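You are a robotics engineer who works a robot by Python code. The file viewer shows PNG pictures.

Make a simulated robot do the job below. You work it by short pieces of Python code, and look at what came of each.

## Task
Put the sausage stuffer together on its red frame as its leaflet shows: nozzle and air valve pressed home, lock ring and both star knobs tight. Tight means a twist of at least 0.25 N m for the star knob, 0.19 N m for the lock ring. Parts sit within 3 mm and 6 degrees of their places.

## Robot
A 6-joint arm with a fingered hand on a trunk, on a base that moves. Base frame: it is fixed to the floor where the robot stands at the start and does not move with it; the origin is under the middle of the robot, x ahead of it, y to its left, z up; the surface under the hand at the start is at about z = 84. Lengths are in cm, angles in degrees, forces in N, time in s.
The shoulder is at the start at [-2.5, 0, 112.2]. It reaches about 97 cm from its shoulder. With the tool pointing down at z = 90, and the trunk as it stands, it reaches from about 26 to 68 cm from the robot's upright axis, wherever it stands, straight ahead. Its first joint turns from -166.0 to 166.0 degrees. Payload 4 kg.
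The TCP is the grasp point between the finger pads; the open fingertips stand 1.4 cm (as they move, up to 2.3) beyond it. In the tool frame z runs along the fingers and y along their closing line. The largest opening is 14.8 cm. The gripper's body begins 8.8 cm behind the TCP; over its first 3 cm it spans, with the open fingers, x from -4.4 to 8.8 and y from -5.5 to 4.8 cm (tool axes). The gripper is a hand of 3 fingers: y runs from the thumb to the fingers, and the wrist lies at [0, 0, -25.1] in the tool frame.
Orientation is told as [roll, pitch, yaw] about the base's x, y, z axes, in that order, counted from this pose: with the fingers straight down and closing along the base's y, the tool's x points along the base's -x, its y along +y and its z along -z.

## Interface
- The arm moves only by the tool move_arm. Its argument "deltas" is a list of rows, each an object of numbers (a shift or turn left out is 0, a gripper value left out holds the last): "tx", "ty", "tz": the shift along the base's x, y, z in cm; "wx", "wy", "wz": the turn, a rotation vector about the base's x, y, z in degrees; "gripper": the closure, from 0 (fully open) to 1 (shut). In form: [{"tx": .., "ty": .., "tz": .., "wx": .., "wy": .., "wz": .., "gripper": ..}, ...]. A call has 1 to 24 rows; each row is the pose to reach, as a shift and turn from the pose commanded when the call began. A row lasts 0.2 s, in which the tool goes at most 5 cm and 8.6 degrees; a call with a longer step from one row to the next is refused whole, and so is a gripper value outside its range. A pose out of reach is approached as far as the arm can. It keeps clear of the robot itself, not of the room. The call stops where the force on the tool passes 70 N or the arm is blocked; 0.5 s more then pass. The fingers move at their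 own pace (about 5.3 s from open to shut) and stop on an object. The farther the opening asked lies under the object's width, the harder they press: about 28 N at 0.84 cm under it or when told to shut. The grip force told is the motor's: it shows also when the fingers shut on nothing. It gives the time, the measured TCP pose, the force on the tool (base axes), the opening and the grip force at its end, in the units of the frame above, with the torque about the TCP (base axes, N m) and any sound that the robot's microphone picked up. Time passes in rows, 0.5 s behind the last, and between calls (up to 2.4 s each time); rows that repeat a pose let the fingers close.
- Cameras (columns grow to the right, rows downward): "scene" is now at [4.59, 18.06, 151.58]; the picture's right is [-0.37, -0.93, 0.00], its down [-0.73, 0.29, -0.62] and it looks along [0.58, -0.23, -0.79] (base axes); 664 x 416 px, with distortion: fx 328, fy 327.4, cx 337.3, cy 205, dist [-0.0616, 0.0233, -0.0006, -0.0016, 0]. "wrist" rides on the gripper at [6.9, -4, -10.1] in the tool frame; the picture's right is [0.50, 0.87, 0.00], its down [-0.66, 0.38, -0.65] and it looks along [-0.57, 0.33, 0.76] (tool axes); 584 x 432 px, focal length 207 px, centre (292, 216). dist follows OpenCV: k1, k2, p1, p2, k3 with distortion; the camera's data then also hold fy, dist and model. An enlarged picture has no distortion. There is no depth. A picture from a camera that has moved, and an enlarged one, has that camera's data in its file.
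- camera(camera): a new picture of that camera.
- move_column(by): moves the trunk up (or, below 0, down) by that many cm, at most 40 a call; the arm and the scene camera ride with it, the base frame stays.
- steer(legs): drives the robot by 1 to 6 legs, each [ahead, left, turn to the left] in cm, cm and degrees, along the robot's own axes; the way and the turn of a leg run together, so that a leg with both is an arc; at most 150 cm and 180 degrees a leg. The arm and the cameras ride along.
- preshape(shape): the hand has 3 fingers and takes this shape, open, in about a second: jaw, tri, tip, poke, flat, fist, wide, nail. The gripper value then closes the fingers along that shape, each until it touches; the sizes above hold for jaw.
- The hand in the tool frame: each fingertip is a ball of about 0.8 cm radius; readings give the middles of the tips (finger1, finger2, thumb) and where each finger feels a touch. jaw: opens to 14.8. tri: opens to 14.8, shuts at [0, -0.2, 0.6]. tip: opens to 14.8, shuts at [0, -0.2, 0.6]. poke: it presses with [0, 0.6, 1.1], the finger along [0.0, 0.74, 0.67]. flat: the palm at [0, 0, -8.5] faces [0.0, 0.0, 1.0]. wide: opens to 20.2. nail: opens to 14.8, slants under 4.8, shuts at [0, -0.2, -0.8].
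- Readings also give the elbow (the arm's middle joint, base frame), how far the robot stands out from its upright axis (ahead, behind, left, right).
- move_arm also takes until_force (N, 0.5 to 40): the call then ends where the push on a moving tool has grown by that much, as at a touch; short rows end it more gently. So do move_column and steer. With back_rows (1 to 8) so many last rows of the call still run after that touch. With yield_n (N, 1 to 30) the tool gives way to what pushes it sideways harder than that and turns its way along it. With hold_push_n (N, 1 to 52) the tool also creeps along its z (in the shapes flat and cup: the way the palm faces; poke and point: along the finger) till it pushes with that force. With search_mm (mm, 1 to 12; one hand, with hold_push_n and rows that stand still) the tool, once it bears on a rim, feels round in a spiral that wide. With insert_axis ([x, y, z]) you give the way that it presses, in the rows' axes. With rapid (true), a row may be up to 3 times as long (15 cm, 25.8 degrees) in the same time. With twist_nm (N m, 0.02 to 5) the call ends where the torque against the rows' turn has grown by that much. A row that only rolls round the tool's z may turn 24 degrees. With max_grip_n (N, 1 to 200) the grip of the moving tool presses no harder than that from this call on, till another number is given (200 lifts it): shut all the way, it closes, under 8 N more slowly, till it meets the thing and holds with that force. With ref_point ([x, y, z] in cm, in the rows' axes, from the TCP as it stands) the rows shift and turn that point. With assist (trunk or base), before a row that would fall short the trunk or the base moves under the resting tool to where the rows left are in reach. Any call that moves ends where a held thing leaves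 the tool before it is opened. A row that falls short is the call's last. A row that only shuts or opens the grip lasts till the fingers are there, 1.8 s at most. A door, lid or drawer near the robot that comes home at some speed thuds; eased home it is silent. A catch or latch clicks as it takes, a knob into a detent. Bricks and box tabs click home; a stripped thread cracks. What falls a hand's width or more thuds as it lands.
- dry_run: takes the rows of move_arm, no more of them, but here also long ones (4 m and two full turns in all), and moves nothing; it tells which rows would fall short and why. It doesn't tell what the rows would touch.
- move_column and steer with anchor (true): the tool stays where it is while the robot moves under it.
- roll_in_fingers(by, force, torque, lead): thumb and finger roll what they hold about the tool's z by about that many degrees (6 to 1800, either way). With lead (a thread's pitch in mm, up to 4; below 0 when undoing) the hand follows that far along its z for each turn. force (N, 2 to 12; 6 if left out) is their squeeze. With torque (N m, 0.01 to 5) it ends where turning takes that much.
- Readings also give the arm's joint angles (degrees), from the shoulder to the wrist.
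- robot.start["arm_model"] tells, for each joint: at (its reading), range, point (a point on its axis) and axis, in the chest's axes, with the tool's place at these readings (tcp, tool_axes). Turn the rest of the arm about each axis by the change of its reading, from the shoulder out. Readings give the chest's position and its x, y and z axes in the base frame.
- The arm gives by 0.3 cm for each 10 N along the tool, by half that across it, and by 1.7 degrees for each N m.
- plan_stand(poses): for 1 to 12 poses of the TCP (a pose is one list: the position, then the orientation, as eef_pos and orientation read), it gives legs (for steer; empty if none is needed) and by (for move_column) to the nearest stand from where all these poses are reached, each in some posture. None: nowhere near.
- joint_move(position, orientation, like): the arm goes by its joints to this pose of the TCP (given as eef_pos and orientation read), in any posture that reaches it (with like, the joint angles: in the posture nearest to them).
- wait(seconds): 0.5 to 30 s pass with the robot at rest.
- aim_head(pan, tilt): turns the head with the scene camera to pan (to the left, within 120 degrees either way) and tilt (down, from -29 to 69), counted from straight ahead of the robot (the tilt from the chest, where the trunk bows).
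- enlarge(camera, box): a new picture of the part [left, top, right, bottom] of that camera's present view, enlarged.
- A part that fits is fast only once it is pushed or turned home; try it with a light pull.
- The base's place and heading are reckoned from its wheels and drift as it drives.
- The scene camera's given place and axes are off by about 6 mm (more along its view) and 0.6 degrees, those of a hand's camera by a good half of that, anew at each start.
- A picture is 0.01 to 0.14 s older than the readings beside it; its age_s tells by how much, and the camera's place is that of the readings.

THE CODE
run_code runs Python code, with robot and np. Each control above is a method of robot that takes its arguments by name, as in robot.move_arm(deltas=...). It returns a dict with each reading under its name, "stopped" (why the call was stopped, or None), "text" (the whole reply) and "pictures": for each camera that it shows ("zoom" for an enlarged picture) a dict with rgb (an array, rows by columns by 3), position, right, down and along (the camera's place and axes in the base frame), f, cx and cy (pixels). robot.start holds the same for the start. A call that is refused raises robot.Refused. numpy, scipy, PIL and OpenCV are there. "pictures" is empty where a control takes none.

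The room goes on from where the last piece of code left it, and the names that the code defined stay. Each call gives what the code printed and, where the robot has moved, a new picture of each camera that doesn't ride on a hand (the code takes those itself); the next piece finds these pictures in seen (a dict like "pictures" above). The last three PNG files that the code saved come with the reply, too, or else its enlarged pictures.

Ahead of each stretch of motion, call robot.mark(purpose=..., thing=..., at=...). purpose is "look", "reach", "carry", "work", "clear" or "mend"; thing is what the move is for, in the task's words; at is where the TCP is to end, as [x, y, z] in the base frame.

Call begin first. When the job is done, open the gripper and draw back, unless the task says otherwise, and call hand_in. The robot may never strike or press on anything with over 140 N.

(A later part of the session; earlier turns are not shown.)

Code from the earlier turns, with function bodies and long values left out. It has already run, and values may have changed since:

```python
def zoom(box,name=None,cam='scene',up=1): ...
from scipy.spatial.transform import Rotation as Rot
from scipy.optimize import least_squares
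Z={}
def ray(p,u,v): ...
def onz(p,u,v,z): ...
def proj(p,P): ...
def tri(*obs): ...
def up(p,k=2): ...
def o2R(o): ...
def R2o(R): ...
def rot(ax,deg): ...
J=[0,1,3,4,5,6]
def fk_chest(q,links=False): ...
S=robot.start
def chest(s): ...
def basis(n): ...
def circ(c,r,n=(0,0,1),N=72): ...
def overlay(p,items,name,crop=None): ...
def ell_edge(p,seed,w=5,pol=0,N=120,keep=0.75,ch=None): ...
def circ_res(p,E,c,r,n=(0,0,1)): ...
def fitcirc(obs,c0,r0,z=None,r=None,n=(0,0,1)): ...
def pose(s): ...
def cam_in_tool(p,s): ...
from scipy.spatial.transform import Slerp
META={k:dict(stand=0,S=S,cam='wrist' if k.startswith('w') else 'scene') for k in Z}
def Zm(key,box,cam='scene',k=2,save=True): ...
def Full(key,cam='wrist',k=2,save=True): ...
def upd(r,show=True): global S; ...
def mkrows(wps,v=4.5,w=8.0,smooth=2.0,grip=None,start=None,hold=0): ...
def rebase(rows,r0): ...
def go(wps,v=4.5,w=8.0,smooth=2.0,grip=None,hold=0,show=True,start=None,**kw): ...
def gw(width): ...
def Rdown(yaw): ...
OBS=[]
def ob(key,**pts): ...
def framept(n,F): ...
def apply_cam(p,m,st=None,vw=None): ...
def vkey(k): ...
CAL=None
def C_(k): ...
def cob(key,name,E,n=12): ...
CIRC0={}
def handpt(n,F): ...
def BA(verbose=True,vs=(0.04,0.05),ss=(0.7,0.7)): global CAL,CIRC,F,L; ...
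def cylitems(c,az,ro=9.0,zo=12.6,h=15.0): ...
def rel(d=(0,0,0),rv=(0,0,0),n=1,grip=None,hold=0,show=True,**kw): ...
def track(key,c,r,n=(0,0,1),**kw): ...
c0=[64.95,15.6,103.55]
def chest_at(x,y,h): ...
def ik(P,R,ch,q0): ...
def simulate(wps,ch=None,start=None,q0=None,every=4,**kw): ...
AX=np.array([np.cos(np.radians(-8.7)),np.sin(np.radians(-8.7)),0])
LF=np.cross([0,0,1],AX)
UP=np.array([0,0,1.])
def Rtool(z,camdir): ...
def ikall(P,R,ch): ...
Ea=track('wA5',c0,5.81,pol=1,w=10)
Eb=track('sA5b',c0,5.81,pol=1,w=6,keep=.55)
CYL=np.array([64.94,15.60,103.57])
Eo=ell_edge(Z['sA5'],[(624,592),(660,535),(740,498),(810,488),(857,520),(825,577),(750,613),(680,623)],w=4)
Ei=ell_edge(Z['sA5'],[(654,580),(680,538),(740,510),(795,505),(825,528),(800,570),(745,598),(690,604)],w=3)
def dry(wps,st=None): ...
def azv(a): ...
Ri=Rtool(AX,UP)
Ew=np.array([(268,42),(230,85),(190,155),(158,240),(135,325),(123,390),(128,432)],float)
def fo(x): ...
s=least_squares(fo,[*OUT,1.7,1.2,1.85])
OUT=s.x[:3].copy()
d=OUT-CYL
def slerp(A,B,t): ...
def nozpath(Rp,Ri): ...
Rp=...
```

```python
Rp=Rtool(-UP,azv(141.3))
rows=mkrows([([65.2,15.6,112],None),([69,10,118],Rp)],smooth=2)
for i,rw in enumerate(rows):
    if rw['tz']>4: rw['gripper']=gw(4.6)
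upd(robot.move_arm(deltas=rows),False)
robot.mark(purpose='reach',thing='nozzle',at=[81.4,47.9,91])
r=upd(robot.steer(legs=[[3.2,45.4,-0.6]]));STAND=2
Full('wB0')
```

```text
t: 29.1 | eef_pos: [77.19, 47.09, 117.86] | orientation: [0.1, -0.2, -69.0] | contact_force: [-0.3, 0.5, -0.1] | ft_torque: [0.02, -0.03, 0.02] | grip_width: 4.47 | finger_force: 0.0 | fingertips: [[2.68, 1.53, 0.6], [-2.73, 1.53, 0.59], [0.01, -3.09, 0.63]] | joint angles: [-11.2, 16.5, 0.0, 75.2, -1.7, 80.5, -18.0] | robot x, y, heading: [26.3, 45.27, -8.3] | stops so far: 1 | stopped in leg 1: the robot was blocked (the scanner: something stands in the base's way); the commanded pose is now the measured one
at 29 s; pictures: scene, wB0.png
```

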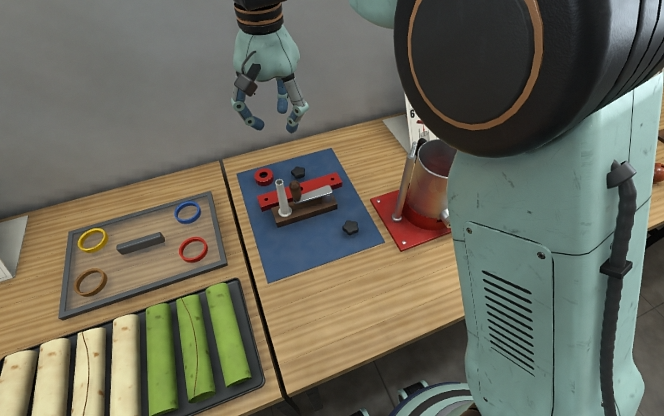

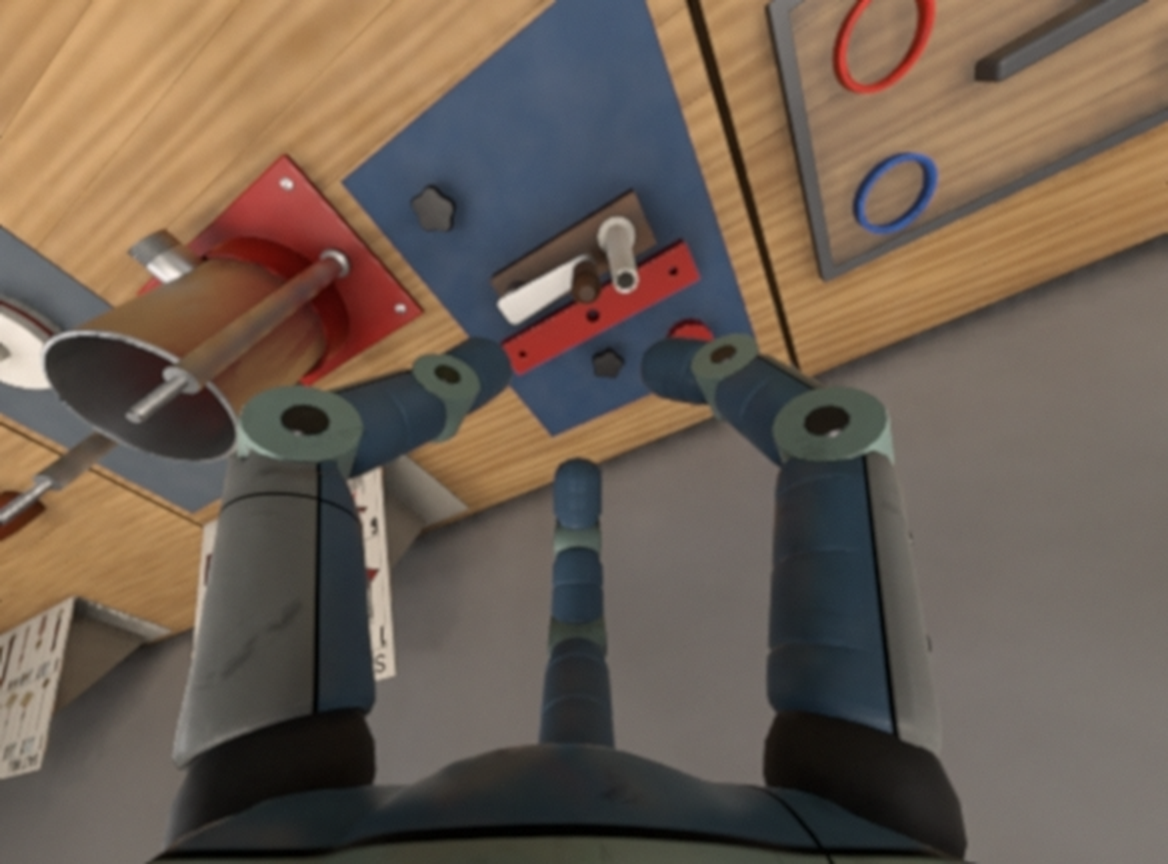

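```python
dry([([81.4,47.9,91],Rp)]+nozpath(Rp,Ri)+[(OUT-16*AX,Ri),(OUT,Ri)])
simulate([([81.4,47.9,91],Rp)]+nozpath(Rp,Ri)+[(OUT-16*AX,Ri),(OUT,Ri)],every=6)
dry([([96,47.6,100],Rp),([96,47.6,86.3],Rp)])
Zm('wB0a',[190,80,380,225],'wrist')
Zm('wB0b',[0,70,220,270],'wrist')
Zm('sB0',[235,135,455,285])
```

```text
every row is in reach
fingertips at the last pose, as now bent (base frame): [[56.1, 14.5, 92.2], [56.5, 17.2, 87.5], [56.9, 19.8, 92.2]]
0 [ 77.4  47.1 116.7] [-11.  17.  77.  -2.  79. -18.] 0.0 wrist [ 77.  47. 142.] elbow [ 43.  45. 145.]
6 [81.1 47.9 93.5] [-11.  35.  86.  -2.  51. -17.] 0.0 wrist [ 81.  48. 119.] elbow [ 52.  46. 137.]
12 [ 66.1  45.9 100.1] [ -1.   7. 123.  23.  38. -32.] 0.0 wrist [ 63.  40. 124.] elbow [ 37.  44. 147.]
18 [53.4 26.9 96.6] [ 53.  18. 134.  61.  58. -88.] 0.0 wrist [ 41.  15. 115.] elbow [ 36.  31. 145.]
24 [49.3 18.8 93.7] [ 74.  44. 130.  76.  80. -89.] 0.0 wrist [ 27.  10. 101.] elbow [ 31.  17. 135.]
30 [48.4 18.4 90.8] [ 76.  65. 139.  98. 101. -87.] 0.0 wrist [24. 21. 91.] elbow [ 29.  10. 124.]
36 [54.8 17.4 90.6] [ 61.  63. 138. 115. 107. -79.] 0.0 wrist [30. 21. 91.] elbow [ 38.  12. 123.]
37 [55.9 17.2 90.6] [ 59.  63. 137. 117. 107. -78.] 0.0 wrist [31. 21. 91.] elbow [ 39.  13. 124.]
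rows 38 worst 0.0 max dq 14.6
would fall short: row 1, 2 (row 1: the arm is stretched; short by 1.8 cm and 0.0 degrees; another posture of the arm reaches the last pose; with assist the robot looks for a place from which the rows are in reach)
fingertips at the last pose, as now bent (base frame): [[96.4, 50.6, 85.7], [98.3, 45.6, 85.7], [93.1, 46.5, 85.7]]
at 29 s; pictures: scene, wB0a.png, wB0b.png, sB0.png
```

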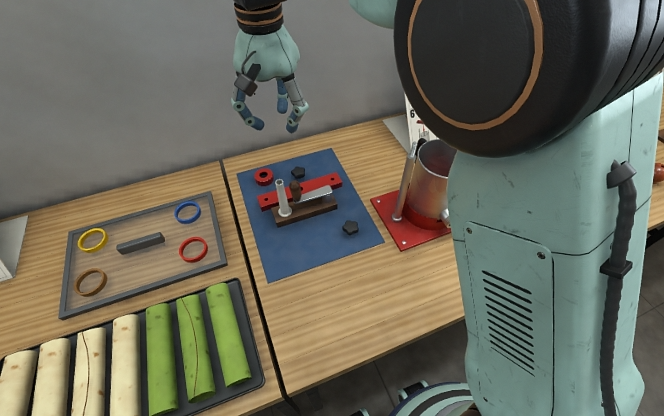

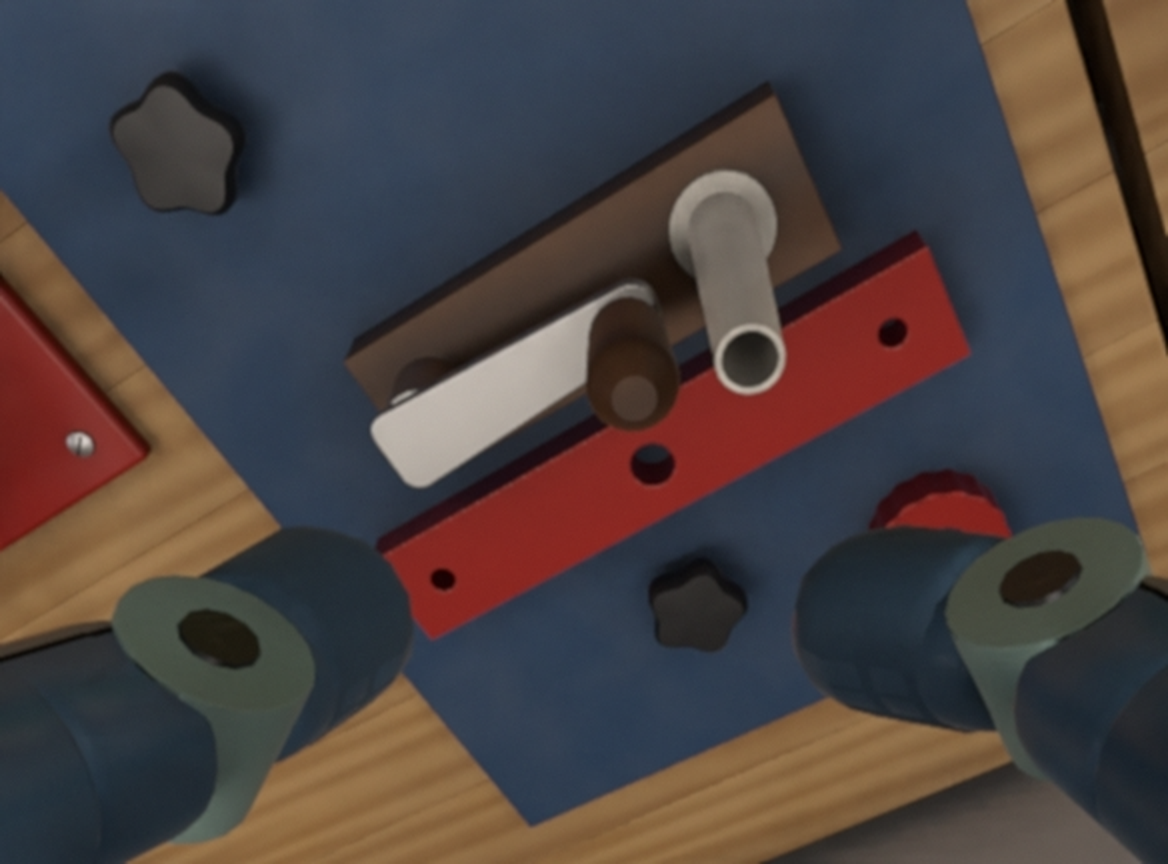

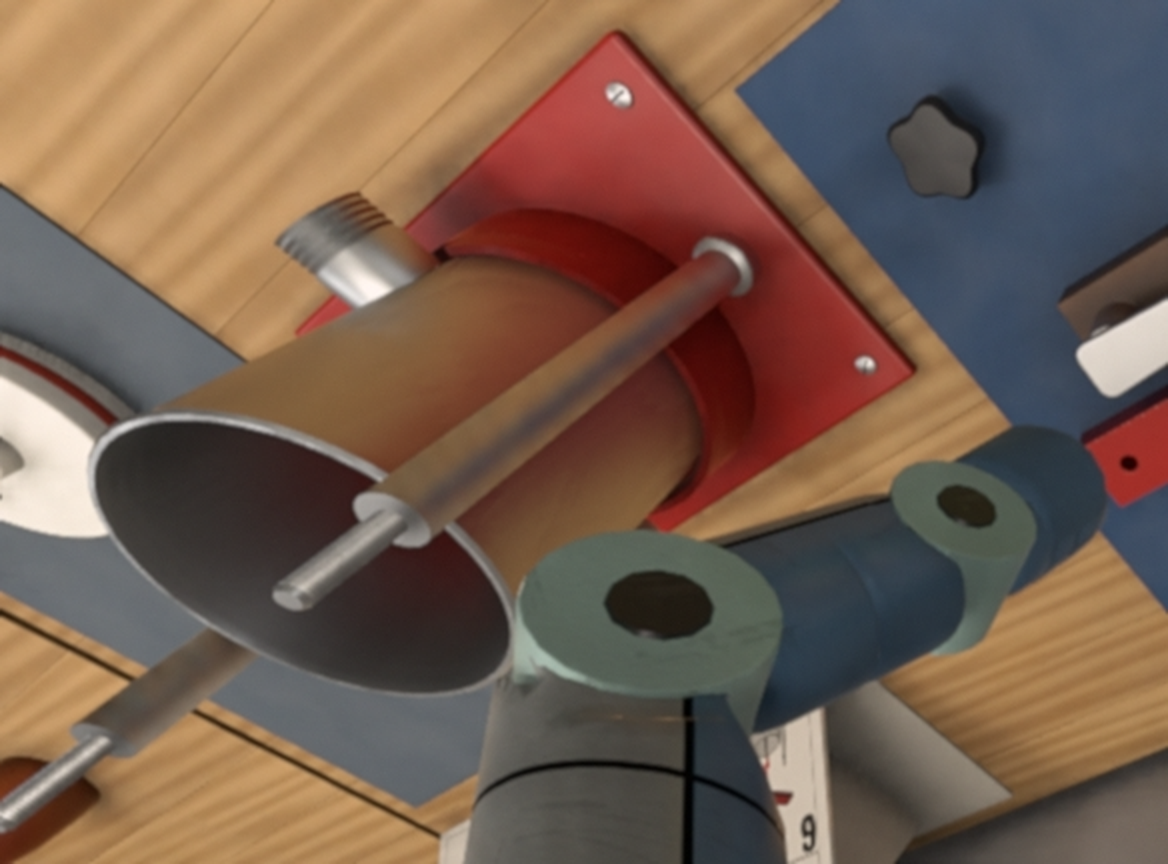

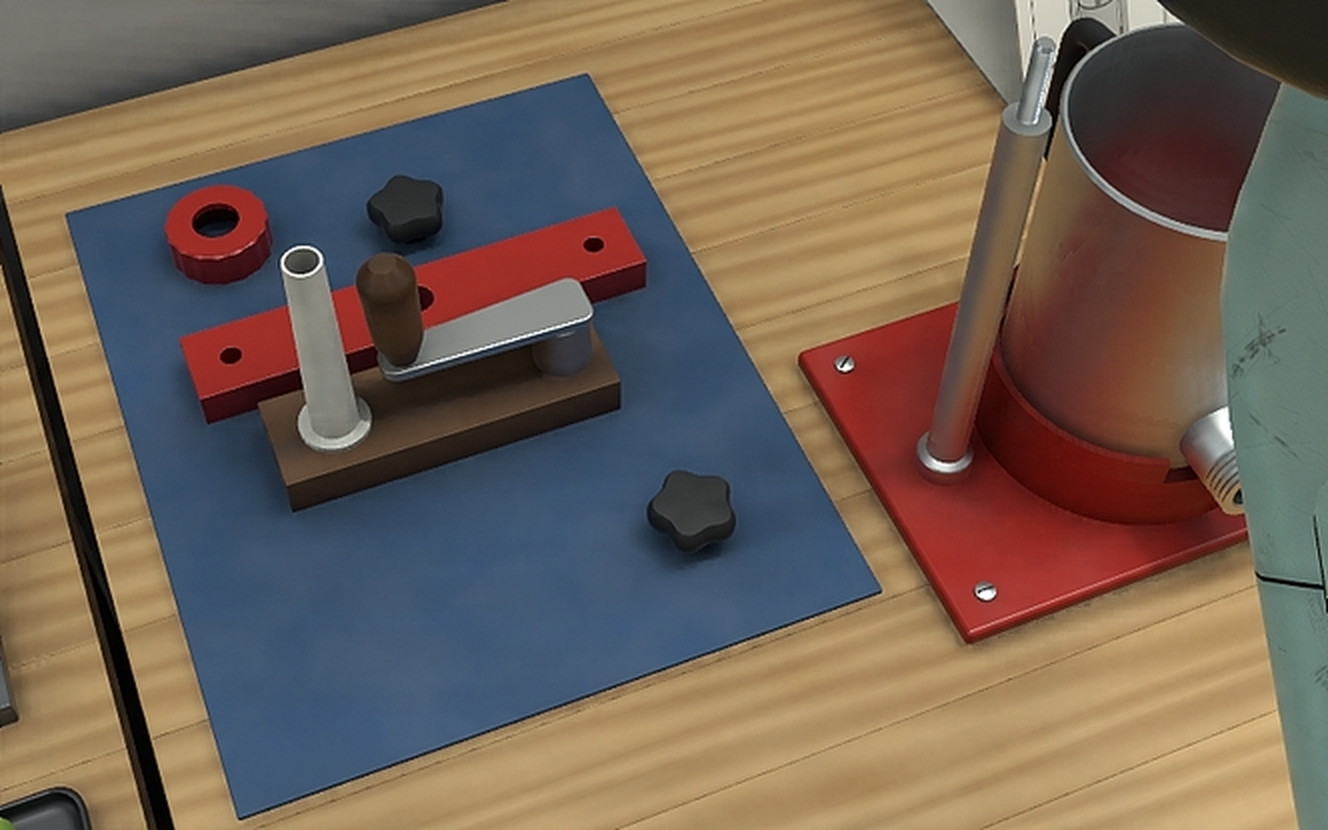

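```python
ob('wB0a',noz=(750,358),barL=(892,333),barC=(653,464),barR=(443,579),sBL=(80,445),m_bBR=(531,826),crank=(633,397),blkFL=(772,93),blkFR=(344,361),knob1=(175,151),knob2=(698,610))
ob('wB0b',sFL=(619,95),sBL=(864,365),m_bFR=(736,90),tL=(290,599),hL=(392,519),hR=(101,740),m_gBL=(417,807),barR=(1129,463))
ob('sB0',noz=(302,262),barL=(231,355),barR=(593,244),ring=(215,220),sBL=(844,364),sFL=(985,592),tL=(1045,43),hL=(1027,118),m_bFR=(881,591),m_bFL=(239,818),m_bBL=(66,214),m_bBR=(586,73),crank=(385,265),blkFL=(288,485),blkFR=(620,381),knob1=(691,504),knob2=(405,203))
ob('sA_left',crank=(411,377),blkFL=(360,663),blkFR=(878,507));ob('s_left',crank=(458,234),blkFL=(397,535),blkFR=(909,452))
Enf=ell_edge(Z['wB0a'],[(670,230),(685,187),(723,170),(762,185),(777,225),(768,258),(692,274)],pol=-1,w=3,keep=.6)
Enf2=ell_edge(Z['sB0'],[(298,428),(305,405),(335,393),(360,398),(371,418),(358,441),(330,449),(308,442)],pol=-1,w=3,keep=.6)
Ent=ell_edge(Z['wB0a'],[(714,360),(750,323),(786,356),(750,394),(724,384),(776,333)],pol=-1,w=3,keep=.7)
CIRC0['cyl']=[65,15.6,103.6,5.8];cob('wA5','cyl',Ea);cob('sA5b','cyl',Eb)
Ec=ell_edge(Z['wB0b'],[(96,478),(180,419),(300,444),(450,530),(510,635),(420,691),(290,664),(150,570)],pol=1,w=4,keep=.6);cob('wB0b','cyl',Ec)
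BA()
n_=L['noz']
def fl(x): return np.r_[circ_res(C_('wB0a'),Enf,x[:3],x[3]),circ_res(C_('sB0'),Enf2,x[:3],x[3]),30*(x[:2]-n_[:2])]
s=least_squares(fl,[*n_[:2],87.3,1.7],loss='soft_l1',f_scale=0.03);print('flange',s.x,'len',n_[2]-s.x[2])
print('tip',fitcirc([(C_('wB0a'),Ent)],n_,.9,z=n_[2]))
Zm('sB0r',[250,162,310,222])
```

```text
rms 12.96 [('sA3', 'tR', [-6.8, 0.0]), ('sA3', 'm_bFR', [-7.1, 0.2]), ('sA3', 'm_gBL', [6.7, -2.6]), ('sA_frame', 'tR', [-6.9, 0.5]), ('sA_frame', 'hR', [-6.4, 3.7]), ('sA_frame', 'm_bFR', [-6.6, -0.2]), ('sA_frame', 'm_gBL', [9.0, -3.2]), ('sA_left', 'm_bFR', [-9.1, -1.8]), ('sA_left', 'hL', [1.3, 3.6]), ('sA_right', 'm_gBL', [8.2, -2.6]), ('sA_right', 'tR', [-6.1, 0.8]), ('sB0', 'hL', [-3.8, 3.9]), ('sB0', 'm_bFR', [-4.6, 0.2]), ('sB0', 'm_bBL', [4.2, -0.9]), ('sB0', 'm_bBR', [8.3, -2.1]), ('s_frame', 'hL', [2.8, 4.6]), ('s_frame', 'tR', [-5.8, -0.9]), ('s_frame', 'hR', [-3.6, 5.1]), ('s_frame', 'm_bFR', [-4.9, -1.5]), ('s_frame', 'm_gBL', [7.7, -4.0]), ('s_left', 'm_bFR', [-7.6, -1.8]), ('s_left', 'knob2', [-0.6, 4.4]), ('s_right', 'm_gFL', [-0.3, -3.6]), ('s_right', 'm_gBL', [6.9, -3.8]), ('w00', 'H13m', [4.2, 1.2]), ('wA1_cyl', 'm_gBL', [6.5, -4.0]), ('wA1_fr', 'sFR', [-2.4, 3.6]), ('wA1_fr', 'H12m', [-9.7, -4.9]), ('wA1_fr', 'm_gBL', [4.9, -1.0]), ('wA3', 'tL', [8.1, -0.5]), ('wA3', 'hL', [0.4, 4.2]), ('wA3', 'm_gFL', [-8.1, 0.1]), ('wA_frame', 'tR', [4.4, 3.0]), ('wA_frame', 'hL', [-3.0, -5.0]), ('wA_frame', 'knob2', [-5.1, 1.8]), ('wA_right', 'm_gFL', [4.4, -0.2]), ('wB0a', 'noz', [-5.3, -1.7]), ('wB0a', 'barL', [-3.6, 1.6]), ('wB0a', 'barC', [-5.0, 0.9]), ('wB0a', 'barR', [-4.0, 1.3]), ('wB0a', 'm_bBR', [-14.9, 3.0]), ('wB0a', 'blkFL', [-2.3, 3.8]), ('wB0a', 'knob2', [-3.2, 4.1]), ('wB0b', 'tL', [-4.9, -0.9]), ('wB0b', 'hL', [2.6, -4.2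]), ('wB0b', 'hR', [-6.9, 1.9]), ('wB0b', 'm_gBL', [221.1, -132.5]), ('w_frame', 'knob2', [-4.3, 0.3]), ('w_left', 'hL', [-2.6, -9.3]), ('w_right', 'm_gFL', [3.9, 1.8]), ('w_right', 'm_gBR', [-0.4, 3.8])]
{'x': 64.81, 'y': 17.03, 'yaw': -9.02, 'zm': 85.75, 'a': 6.73, 'b': 10.69, 'zs': 86.06, 'd': 9.0, 'zt': 110.79, 'zh': 107.08, 'r2': 6.62, 'z2': -5.12, 'w2': 0.9, 'r3': 7.82, 'z3': -1.94, 'w3': 0.83}
sd {'x': 0.13, 'y': 0.35, 'yaw': 0.11, 'zm': 0.36, 'zt': 0.35}
scene [ 0.449 -0.674 -0.076 -0.424  0.549  0.608] [0.071 0.221 0.28  0.051 0.058 0.053]
wrist [ 0.034 -0.15  -0.095  0.108  0.502  0.09 ] [0.017 0.223 0.259 0.057 0.064 0.054]
{0: array([ 0.366,  1.562, -0.417]), 1: array([-0.019,  1.454, -0.314])}
{'barC': [86.09, 42.16, 87.39], 'barL': [87.53, 51.12, 87.37], 'barR': [84.77, 33.18, 87.3], 'blkFL': [79.3, 51.99, 87.6], 'blkFR': [76.78, 36.5, 87.39], 'crank': [80.6, 45.48, 97.15], 'knob1': [69.33, 37.32, 87.4], 'knob2': [92.2, 39.69, 87.06], 'leafBR': [76.34, -32.21, 84.9], 'noz': [81.11, 48.61, 98.58], 'pin': [48.42, -13.54, 88.95], 'ring': [95.63, 48.31, 87.52], 'rod': [47.8, -10.22, 107.4], 'valve': [46.62, -24.91, 87.6]} {'cyl': array([ 64.836,  16.847, 103.635,   5.696]), 'cyl0': array([ 63.036, -19.321, 100.077,   5.737]), 'cyl1': array([ 64.75 ,  16.89 , 107.88 ,   5.775])}
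flange [81.112 48.714 88.102  1.646] len 10.473977548301718
tip (array([81.259, 48.67 , 98.576,  0.863]), 0.0046168716096671725)
at 29 s; pictures: sB0r.png
```

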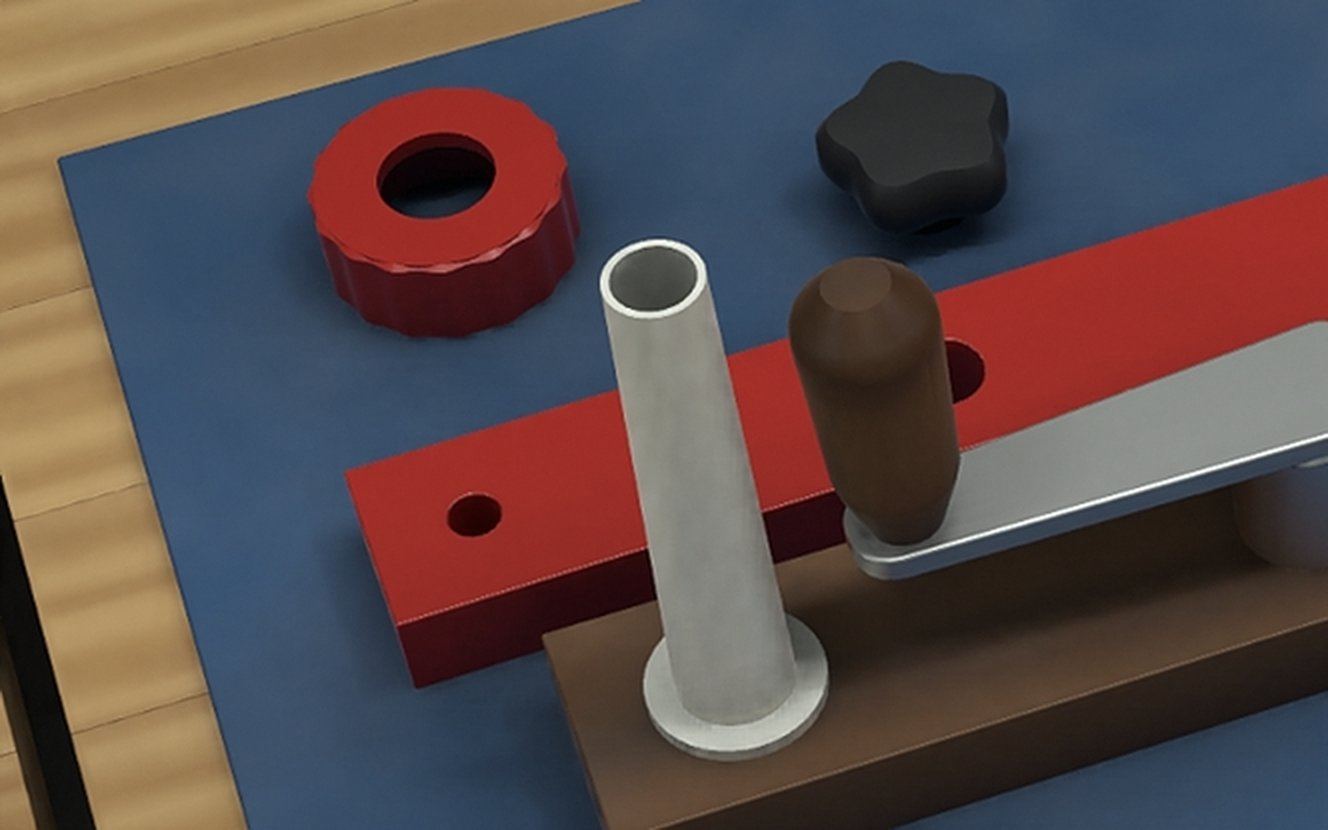

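```python
def unob(key,n): OBS[:]=[o for o in OBS if not (o[0]==key and o[1]==n)]
unob('wB0b','m_gBL');ob('wB0b',m_gBR=(417,807))
BA()
n_=L['noz']
s=least_squares(fl,[*n_[:2],87.3,1.7],loss='soft_l1',f_scale=0.03);print('flange',s.x,'len',n_[2]-s.x[2])
print('tip',fitcirc([(C_('wB0a'),Ent)],n_,.9,z=n_[2]))
rg=L['ring'];q=C_('sB0r')
for uv in [(377,180),(496,168),(308,195),(567,165),(450,88),(385,268)]: print(np.linalg.norm(onz(q,*uv,rg[2])-rg).round(2),end=' ')
d=rg-q['position'];d[2]=0;d/=np.linalg.norm(d)
for h in (0,.3,.4,.5,.6): print(h,proj(q,rg+1.13*d-h*UP))
for h in (0,2,2.2,2.4): print(h,proj(q,rg-2.45*d-h*UP))
```

```text
rms 1.08 [('w00', 'H13m', [4.8, 1.4]), ('w00', 'H12m', [2.0, 4.1]), ('wA1_fr', 'H12m', [-8.4, -3.0]), ('wA3', 'hL', [1.2, 4.2]), ('w_valve', 'valve', [-0.5, 5.8])]
{'x': 65.05, 'y': 15.36, 'yaw': -8.81, 'zm': 84.61, 'a': 6.78, 'b': 10.77, 'zs': 85.55, 'd': 9.18, 'zt': 110.43, 'zh': 106.87, 'r2': 6.62, 'z2': -5.11, 'w2': 0.9, 'r3': 7.81, 'z3': -1.92, 'w3': 0.84}
sd {'x': 0.06, 'y': 0.06, 'yaw': 0.08, 'zm': 0.35, 'zt': 0.34}
scene [ 0.523 -0.582 -0.123 -0.39   0.548  0.53 ] [0.057 0.218 0.277 0.04  0.046 0.048]
wrist [ 0.086 -0.175 -0.063  0.071  0.234 -0.008] [0.016 0.224 0.26  0.036 0.045 0.046]
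{0: array([ 0.165, -0.31 , -0.157]), 1: array([ 0.079, -0.301, -0.03 ])}
{'barC': [86.57, 40.9, 86.7], 'barL': [87.92, 49.94, 86.67], 'barR': [85.21, 31.83, 86.7], 'blkFL': [79.55, 50.81, 86.96], 'blkFR': [77.11, 35.14, 86.8], 'crank': [81.03, 44.31, 96.46], 'knob1': [69.58, 35.91, 86.76], 'knob2': [92.57, 38.43, 86.52], 'leafBR': [75.44, -33.41, 86.66], 'noz': [81.6, 47.53, 97.86], 'pin': [48.68, -15.49, 88.51], 'ring': [96.2, 47.18, 86.79], 'rod': [48.02, -12.06, 107.12], 'valve': [46.95, -26.99, 87.13]} {'cyl': array([ 64.994,  15.267, 103.373,   5.819]), 'cyl0': array([ 63.473, -21.251,  99.715,   5.805]), 'cyl1': array([ 65.006,  15.349, 107.59 ,   5.808])}
flange [81.602 47.53  87.191  1.654] len 10.672038579347387
tip (array([81.643, 47.52 , 97.863,  0.872]), 0.004372368992102693)
1.14 1.19 2.49 2.58 2.39 2.55 0 [[425.226 135.745]]
0.3 [[427.902 146.177]]
0.4 [[428.791 149.643]]
0.5 [[429.679 153.102]]
0.6 [[430.565 156.555]]
0 [[457.864 262.953]]
2 [[475.28  330.833]]
2.2 [[476.988 337.489]]
2.4 [[478.689 344.122]]
at 29 s; pictures: none, as the robot has not moved
```

```python
go([([81.6,47.52,108],Rp),([81.6,47.52,90.8],Rp)],v=4,grip=gw(3.7),smooth=3)
Zm('wB1',[200,130,380,380],'wrist',save=False)
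it=[circ(L['noz'],.87),circ([*L['noz'][:2],87.2],1.65),np.array([pose(S)[0]+pose(S)[1]@[0,0,z] for z in np.arange(-8.5,4,.25)])]
overlay(C_('wB1'),it,'a.png')
```

```text
t: 31.7 | eef_pos: [81.68, 47.47, 90.95] | orientation: [-0.1, -0.1, -68.6] | contact_force: [0.2, -0.6, -0.2] | ft_torque: [0.03, -0.01, 0.01] | grip_width: 3.66 | finger_force: 0.0 | fingertips: [[2.27, 1.26, 0.63], [-2.21, 1.26, 0.6], [-0.06, -2.66, 0.66]] | joint angles: [-10.7, 37.9, 0.0, 85.2, -2.1, 49.3, -17.9] | joints allow a turn about the tool's z of: [190.0, -150.0] | robot x, y, heading: [26.3, 45.27, -8.3] | stops so far: 1
at 32 s; pictures: scene, a.png
```

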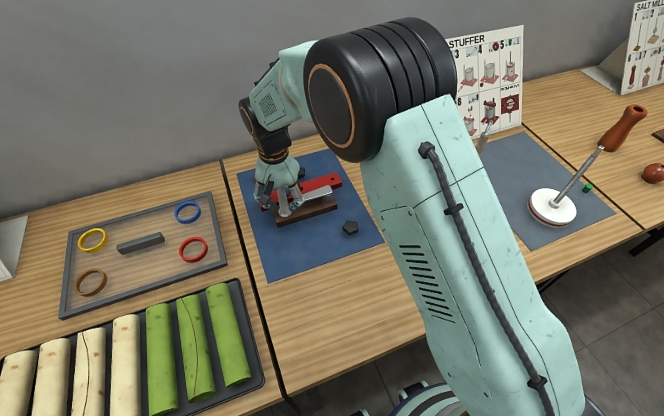

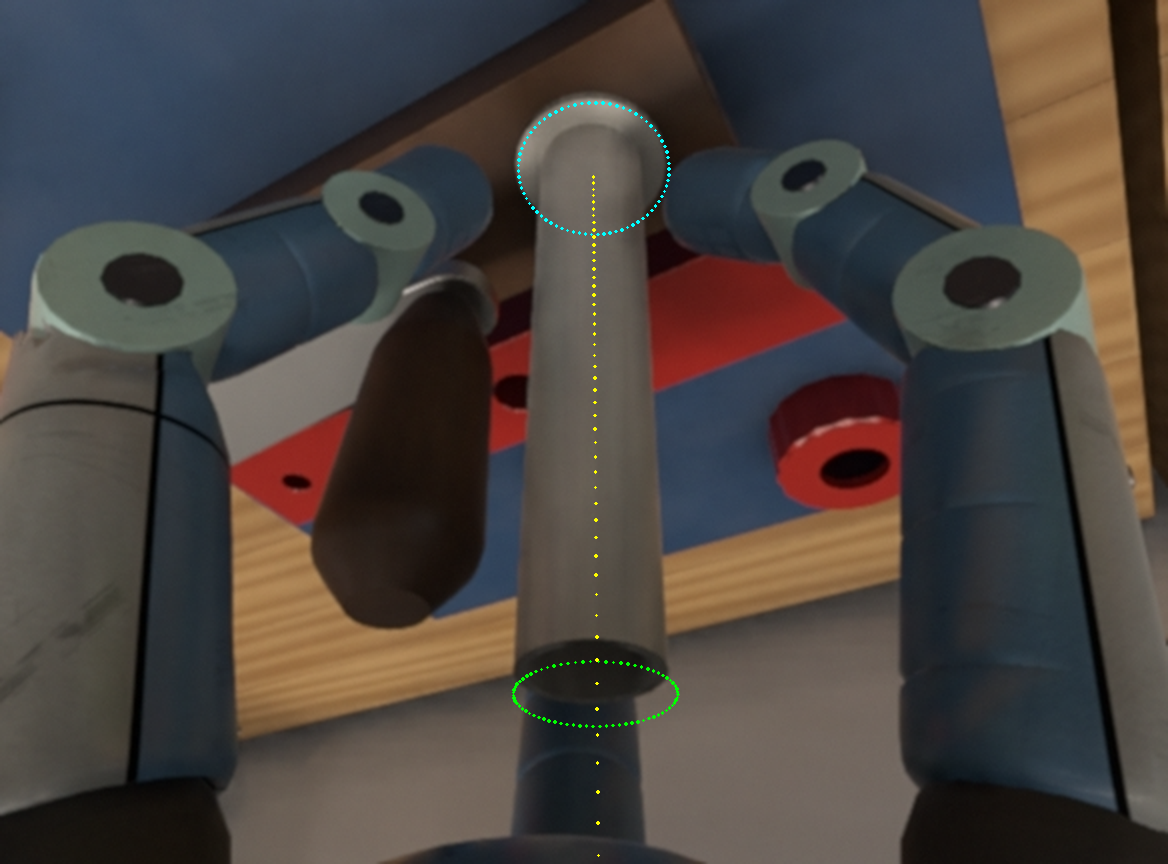

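```python
seenv=set()
for k in Z:
    if META[k]['cam']=='wrist' and vkey(k) not in seenv:
        seenv.add(vkey(k));s=META[k]['S'];q=cam_in_tool(Z[k],s)
        cp,cR=chest(s);P,R=fk_chest(s['joint angles']);P=cR@P+cp;R=cR@R
        print(k,q['position'],q['along'],q['right'],'| fk',R.T@(Z[k]['position']-P),R.T@Z[k]['along'])
r=upd(robot.move_arm(deltas=[{'gripper':gw(0.6)}]))
Zm('wB2',[200,130,380,380],'wrist')
```

```text
w0 [  6.887  -3.918 -10.12 ] [-0.565  0.327  0.757] [0.5   0.866 0.   ] | fk [  6.764  -3.948 -10.116] [-0.563  0.329  0.758]
wA0 [  6.984  -4.081 -10.28 ] [-0.565  0.327  0.757] [0.501 0.865 0.001] | fk [  6.959  -4.082 -10.149] [-0.566  0.326  0.757]
wA1 [  6.918  -3.923 -10.264] [-0.567  0.326  0.756] [0.5   0.866 0.002] | fk [  6.921  -4.025 -10.092] [-0.567  0.325  0.757]
wA2_cyl [  6.916  -4.038 -10.117] [-0.567  0.324  0.757] [0.499 0.867 0.002] | fk [ 6.834 -4.04  -9.946] [-0.566  0.326  0.757]
wA3 [  6.805  -4.105 -10.19 ] [-0.567  0.329  0.755] [ 0.501  0.865 -0.   ] | fk [  6.784  -4.107 -10.055] [-0.565  0.329  0.757]
wA4 [ 6.932 -4.053 -9.945] [-0.567  0.326  0.757] [0.5   0.866 0.001] | fk [ 6.898 -4.02  -9.893] [-0.567  0.326  0.756]
wA5 [  6.768  -4.087 -10.018] [-0.565  0.327  0.758] [0.501 0.866 0.   ] | fk [  6.804  -4.015 -10.005] [-0.566  0.327  0.757]
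wB0 [  6.882  -4.107 -10.111] [-0.566  0.327  0.757] [0.501 0.866 0.   ] | fk [  6.944  -4.162 -10.059] [-0.565  0.328  0.757]
wB1 [ 6.902 -4.19  -9.965] [-0.566  0.325  0.758] [0.5   0.866 0.002] | fk [ 6.9   -4.211 -9.921] [-0.566  0.324  0.758]
t: 33.0 | eef_pos: [81.69, 47.46, 90.96] | orientation: [0.0, -0.1, -68.6] | contact_force: [-0.8, 0.1, -1.0] | mean force: [0.06, -0.07, 0.37] | ft_torque: [0.02, 0.03, -0.02] | grip_width: 1.58 | finger_force: 28.1 | fingertips: [[1.34, 0.85, 0.52], [-1.41, 0.7, 0.54], [0.02, -1.16, 0.54]] | touch: [[0.88, 0.59, 0.51], [-0.9, 0.63, 0.46], [0.02, -0.78, 0.44]] | joint angles: [-10.7, 37.9, 0.0, 85.3, -2.0, 49.3, -17.9] | joints allow a turn about the tool's z of: [190.0, -150.0] | robot x, y, heading: [26.3, 45.27, -8.3] | stops so far: 1
at 33 s; pictures: scene, wB2.png
```

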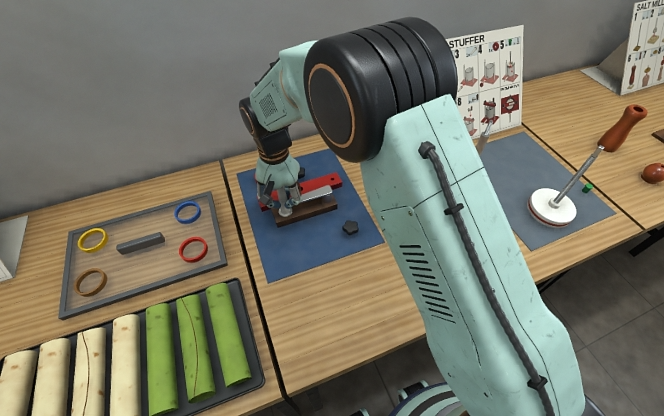

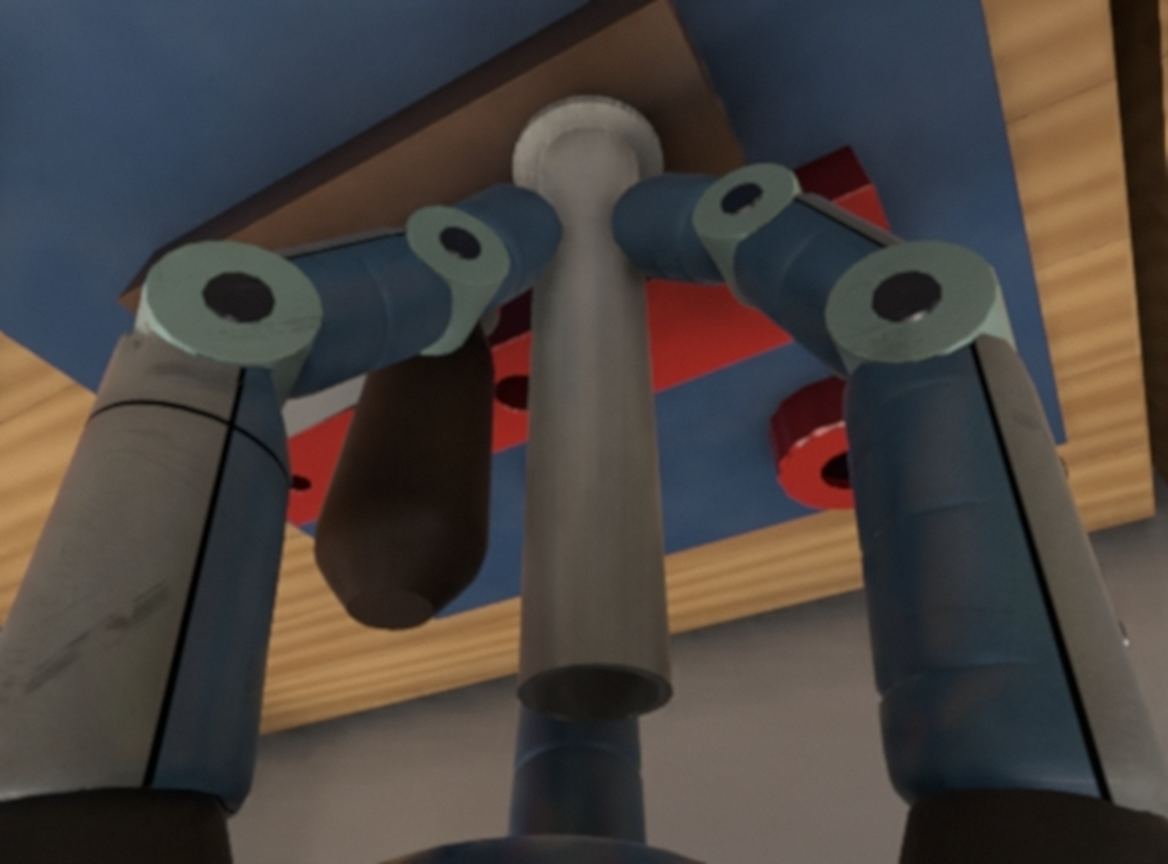

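```python
CAMP=np.array([6.9,-4.02,-10.1]);_a=np.array([-0.566,0.3268,0.7569]);_a/=np.linalg.norm(_a);_r=np.array([.5,.866025,0]);_r-=_a*(_a@_r);_r/=np.linalg.norm(_r);CAMR=np.c_[_r,np.cross(_a,_r),_a]
def pose(s):
    cp,cR=chest(s);P,R=fk_chest(s['joint angles']);P=cR@P+cp;R=cR@R
    P=P-0.07*R[:,2]*0
    return 0.5*(P+np.array(s['eef_pos'])),Rot.from_matrix([R,o2R(s['orientation'])]).mean().as_matrix()
def fixcam(k):
    if META[k]['cam']!='wrist' or Z[k].get('fixed'): return
    P,R=pose(META[k]['S']);p=Z[k];p['fixed']=True;p['raw']=p['position']
    p['position']=P+R@CAMP;p['right'],p['down'],p['along']=(R@CAMR).T
for k in Z: fixcam(k)
_Zm,_Full=Zm,Full
def Zm(key,*a,**k): z=_Zm(key,*a,**k);fixcam(key);return z
def Full(key,*a,**k): z=_Full(key,*a,**k);fixcam(key);return z
def T_(k):
    "camera in the tool frame"
    if META[k]['cam']=='wrist':
        p=dict(Z[k]);p['position']=CAMP;p['right'],p['down'],p['along']=CAMR.T;return apply_cam(p,CAL['wrist'])
    return cam_in_tool(C_(k),META[k]['S'])
ob('wB1',noz=(591,669),barR=(296,482),ring=(855,469),crank=(388,609))
BA(vs=(0.07,0.06))
CYL=CIRC['cyl'][:3].copy()
s=least_squares(fo,[*OUT,1.7,1.2,1.85]);OUT=s.x[:3].copy();d=CYL-OUT;d[2]=0;AXo=d/np.linalg.norm(d);print(s.x,np.degrees(np.arctan2(d[1],d[0])))
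Ri=Rtool(AXo,UP);P=pose(S)[0]
wp=[([P[0],P[1],102.5],Rp),([64,46,101],slerp(Rp,Ri,.15)),([53,28,97],slerp(Rp,Ri,.38)),(OUT-8.5*AXo+2.5*UP,slerp(Rp,Ri,.72)),(OUT-7.5*AXo,Ri)]
robot.mark(purpose='carry',thing='nozzle',at=(OUT-4*AXo).tolist())
rel((0,0,2.5),n=2)
r=go(wp,smooth=2)
Full('wB3');Zm('sB3',[420,170,560,300])
```

```text
rms 0.94 [('sA1_hand', 'Ht2p', [3.6, -0.7]), ('w00', 'Ht3p', [4.4, 0.4]), ('wA3', 'hL', [1.1, 4.2]), ('w_valve', 'valve', [-0.5, 5.9])]
{'x': 65.14, 'y': 15.39, 'yaw': -9.01, 'zm': 84.5, 'a': 6.79, 'b': 10.79, 'zs': 85.44, 'd': 9.19, 'zt': 110.36, 'zh': 106.79, 'r2': 6.64, 'z2': -5.03, 'w2': 0.91, 'r3': 7.81, 'z3': -1.83, 'w3': 0.84}
sd {'x': 0.07, 'y': 0.07, 'yaw': 0.08, 'zm': 0.35, 'zt': 0.34}
scene [ 0.328 -0.546 -0.126 -0.365  0.614  0.667] [0.066 0.218 0.279 0.044 0.051 0.052]
wrist [ 0.193 -0.146 -0.037  0.092  0.165  0.096] [0.015 0.221 0.257 0.04  0.048 0.045]
{0: array([ 0.153, -0.277, -0.119]), 1: array([ 0.007, -0.372, -0.045])}
{'barC': [86.79, 40.93, 86.6], 'barL': [88.17, 49.98, 86.57], 'barR': [85.39, 31.84, 86.61], 'blkFL': [79.8, 50.88, 86.85], 'blkFR': [77.3, 35.18, 86.69], 'crank': [81.3, 44.37, 96.33], 'knob1': [69.75, 35.98, 86.65], 'knob2': [92.81, 38.43, 86.42], 'leafBR': [75.5, -33.53, 86.39], 'noz': [81.83, 47.58, 97.77], 'pin': [48.66, -15.45, 88.39], 'ring': [96.46, 47.19, 86.7], 'rod': [48.0, -12.03, 107.04], 'valve': [46.89, -26.96, 87.0]} {'cyl': array([ 65.066,  15.265, 103.267,   5.83 ]), 'cyl0': array([ 63.459, -21.27 ,  99.607,   5.812]), 'cyl1': array([ 65.09 ,  15.373, 107.522,   5.818])}
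[56.072 16.904 90.307  1.806  1.348  1.909] -10.326879960004204
t: 33.8 | eef_pos: [81.64, 47.46, 93.29] | orientation: [0.0, -0.1, -68.6] | contact_force: [-0.2, 0.0, -0.6] | ft_torque: [0.02, 0.01, -0.03] | grip_width: 1.58 | finger_force: 28.1 | fingertips: [[1.34, 0.85, 0.52], [-1.41, 0.7, 0.54], [0.02, -1.16, 0.54]] | touch: [[0.93, 0.58, 0.43], [-0.88, 0.56, 0.47], [-0.01, -0.74, 0.57]] | joint angles: [-10.7, 35.9, 0.0, 84.7, -2.0, 51.8, -18.0] | joints allow a turn about the tool's z of: [190.0, -150.0] | robot x, y, heading: [26.3, 45.27, -8.3] | stops so far: 1
t: 39.9 | eef_pos: [48.74, 18.39, 90.31] | orientation: [-90.2, 59.9, 79.6] | contact_force: [-0.2, 0.3, -0.8] | ft_torque: [0.01, 0.02, -0.01] | grip_width: 1.59 | finger_force: 28.1 | fingertips: [[1.34, 0.85, 0.52], [-1.36, 0.83, 0.43], [0.02, -1.16, 0.54]] | touch: [[0.97, 0.73, 0.54], [-0.84, 0.63, 0.51], [0.01, -0.85, 0.6]] | joint angles: [73.5, 67.0, 0.0, 140.8, 102.8, 105.5, -87.0] | joints allow a turn about the tool's z of: [260.0, -80.0] | robot x, y, heading: [26.3, 45.27, -8.3] | stops so far: 1
at 40 s; pictures: scene, wB3.png, sB3.png
```

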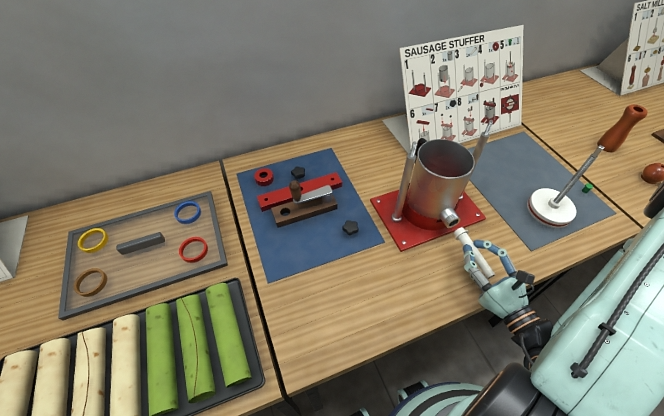

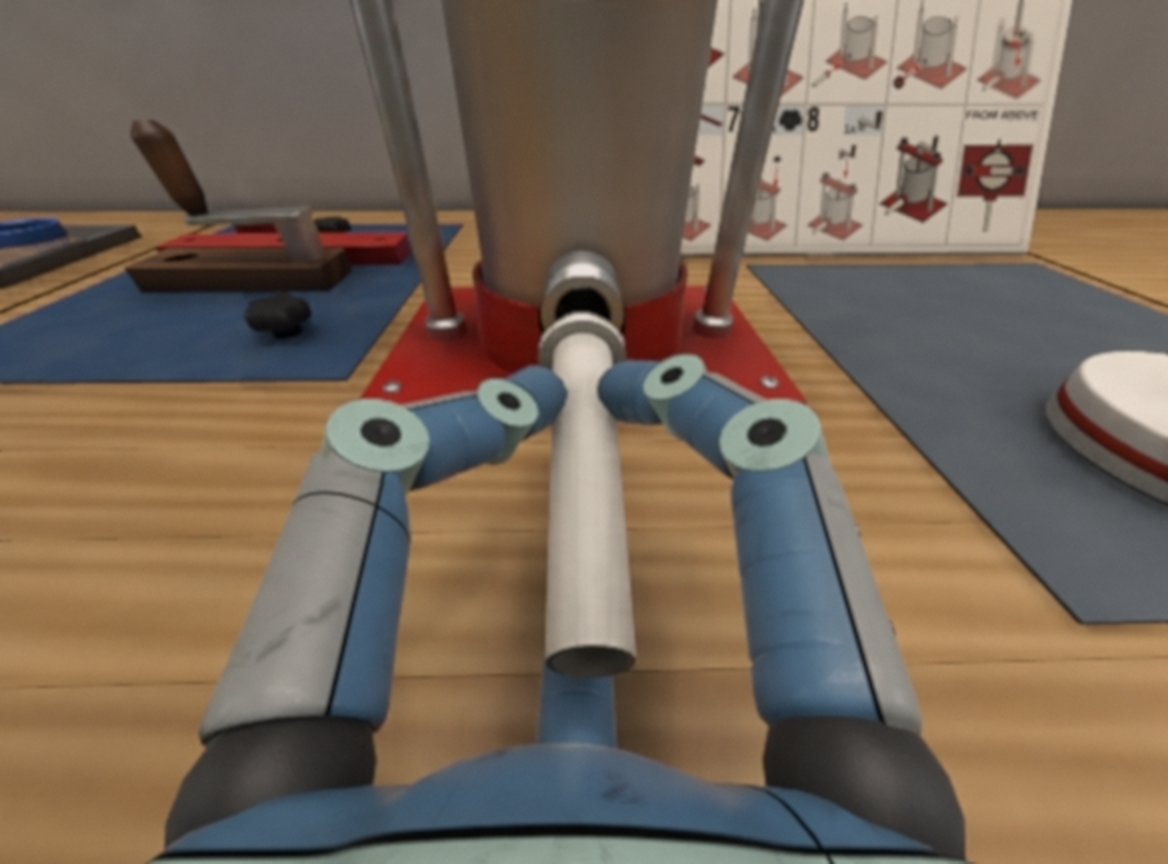

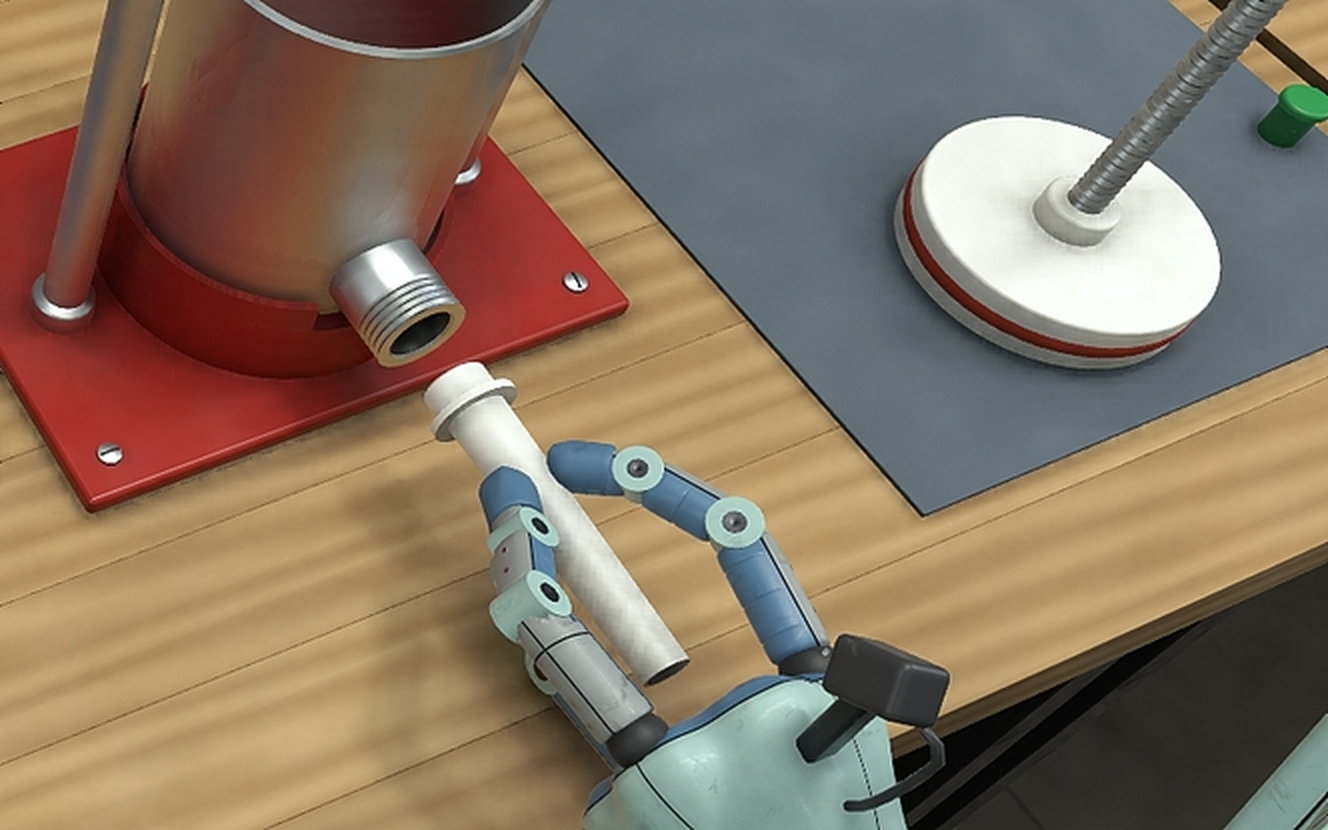

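```python
Zm('sB3a',[432,202,484,246]);Zm('wB3a',[245,118,335,192],'wrist');Zm('wB3b',[150,110,430,345],'wrist')
```

```text
at 40 s; pictures: sB3a.png, wB3a.png, wB3b.png
```

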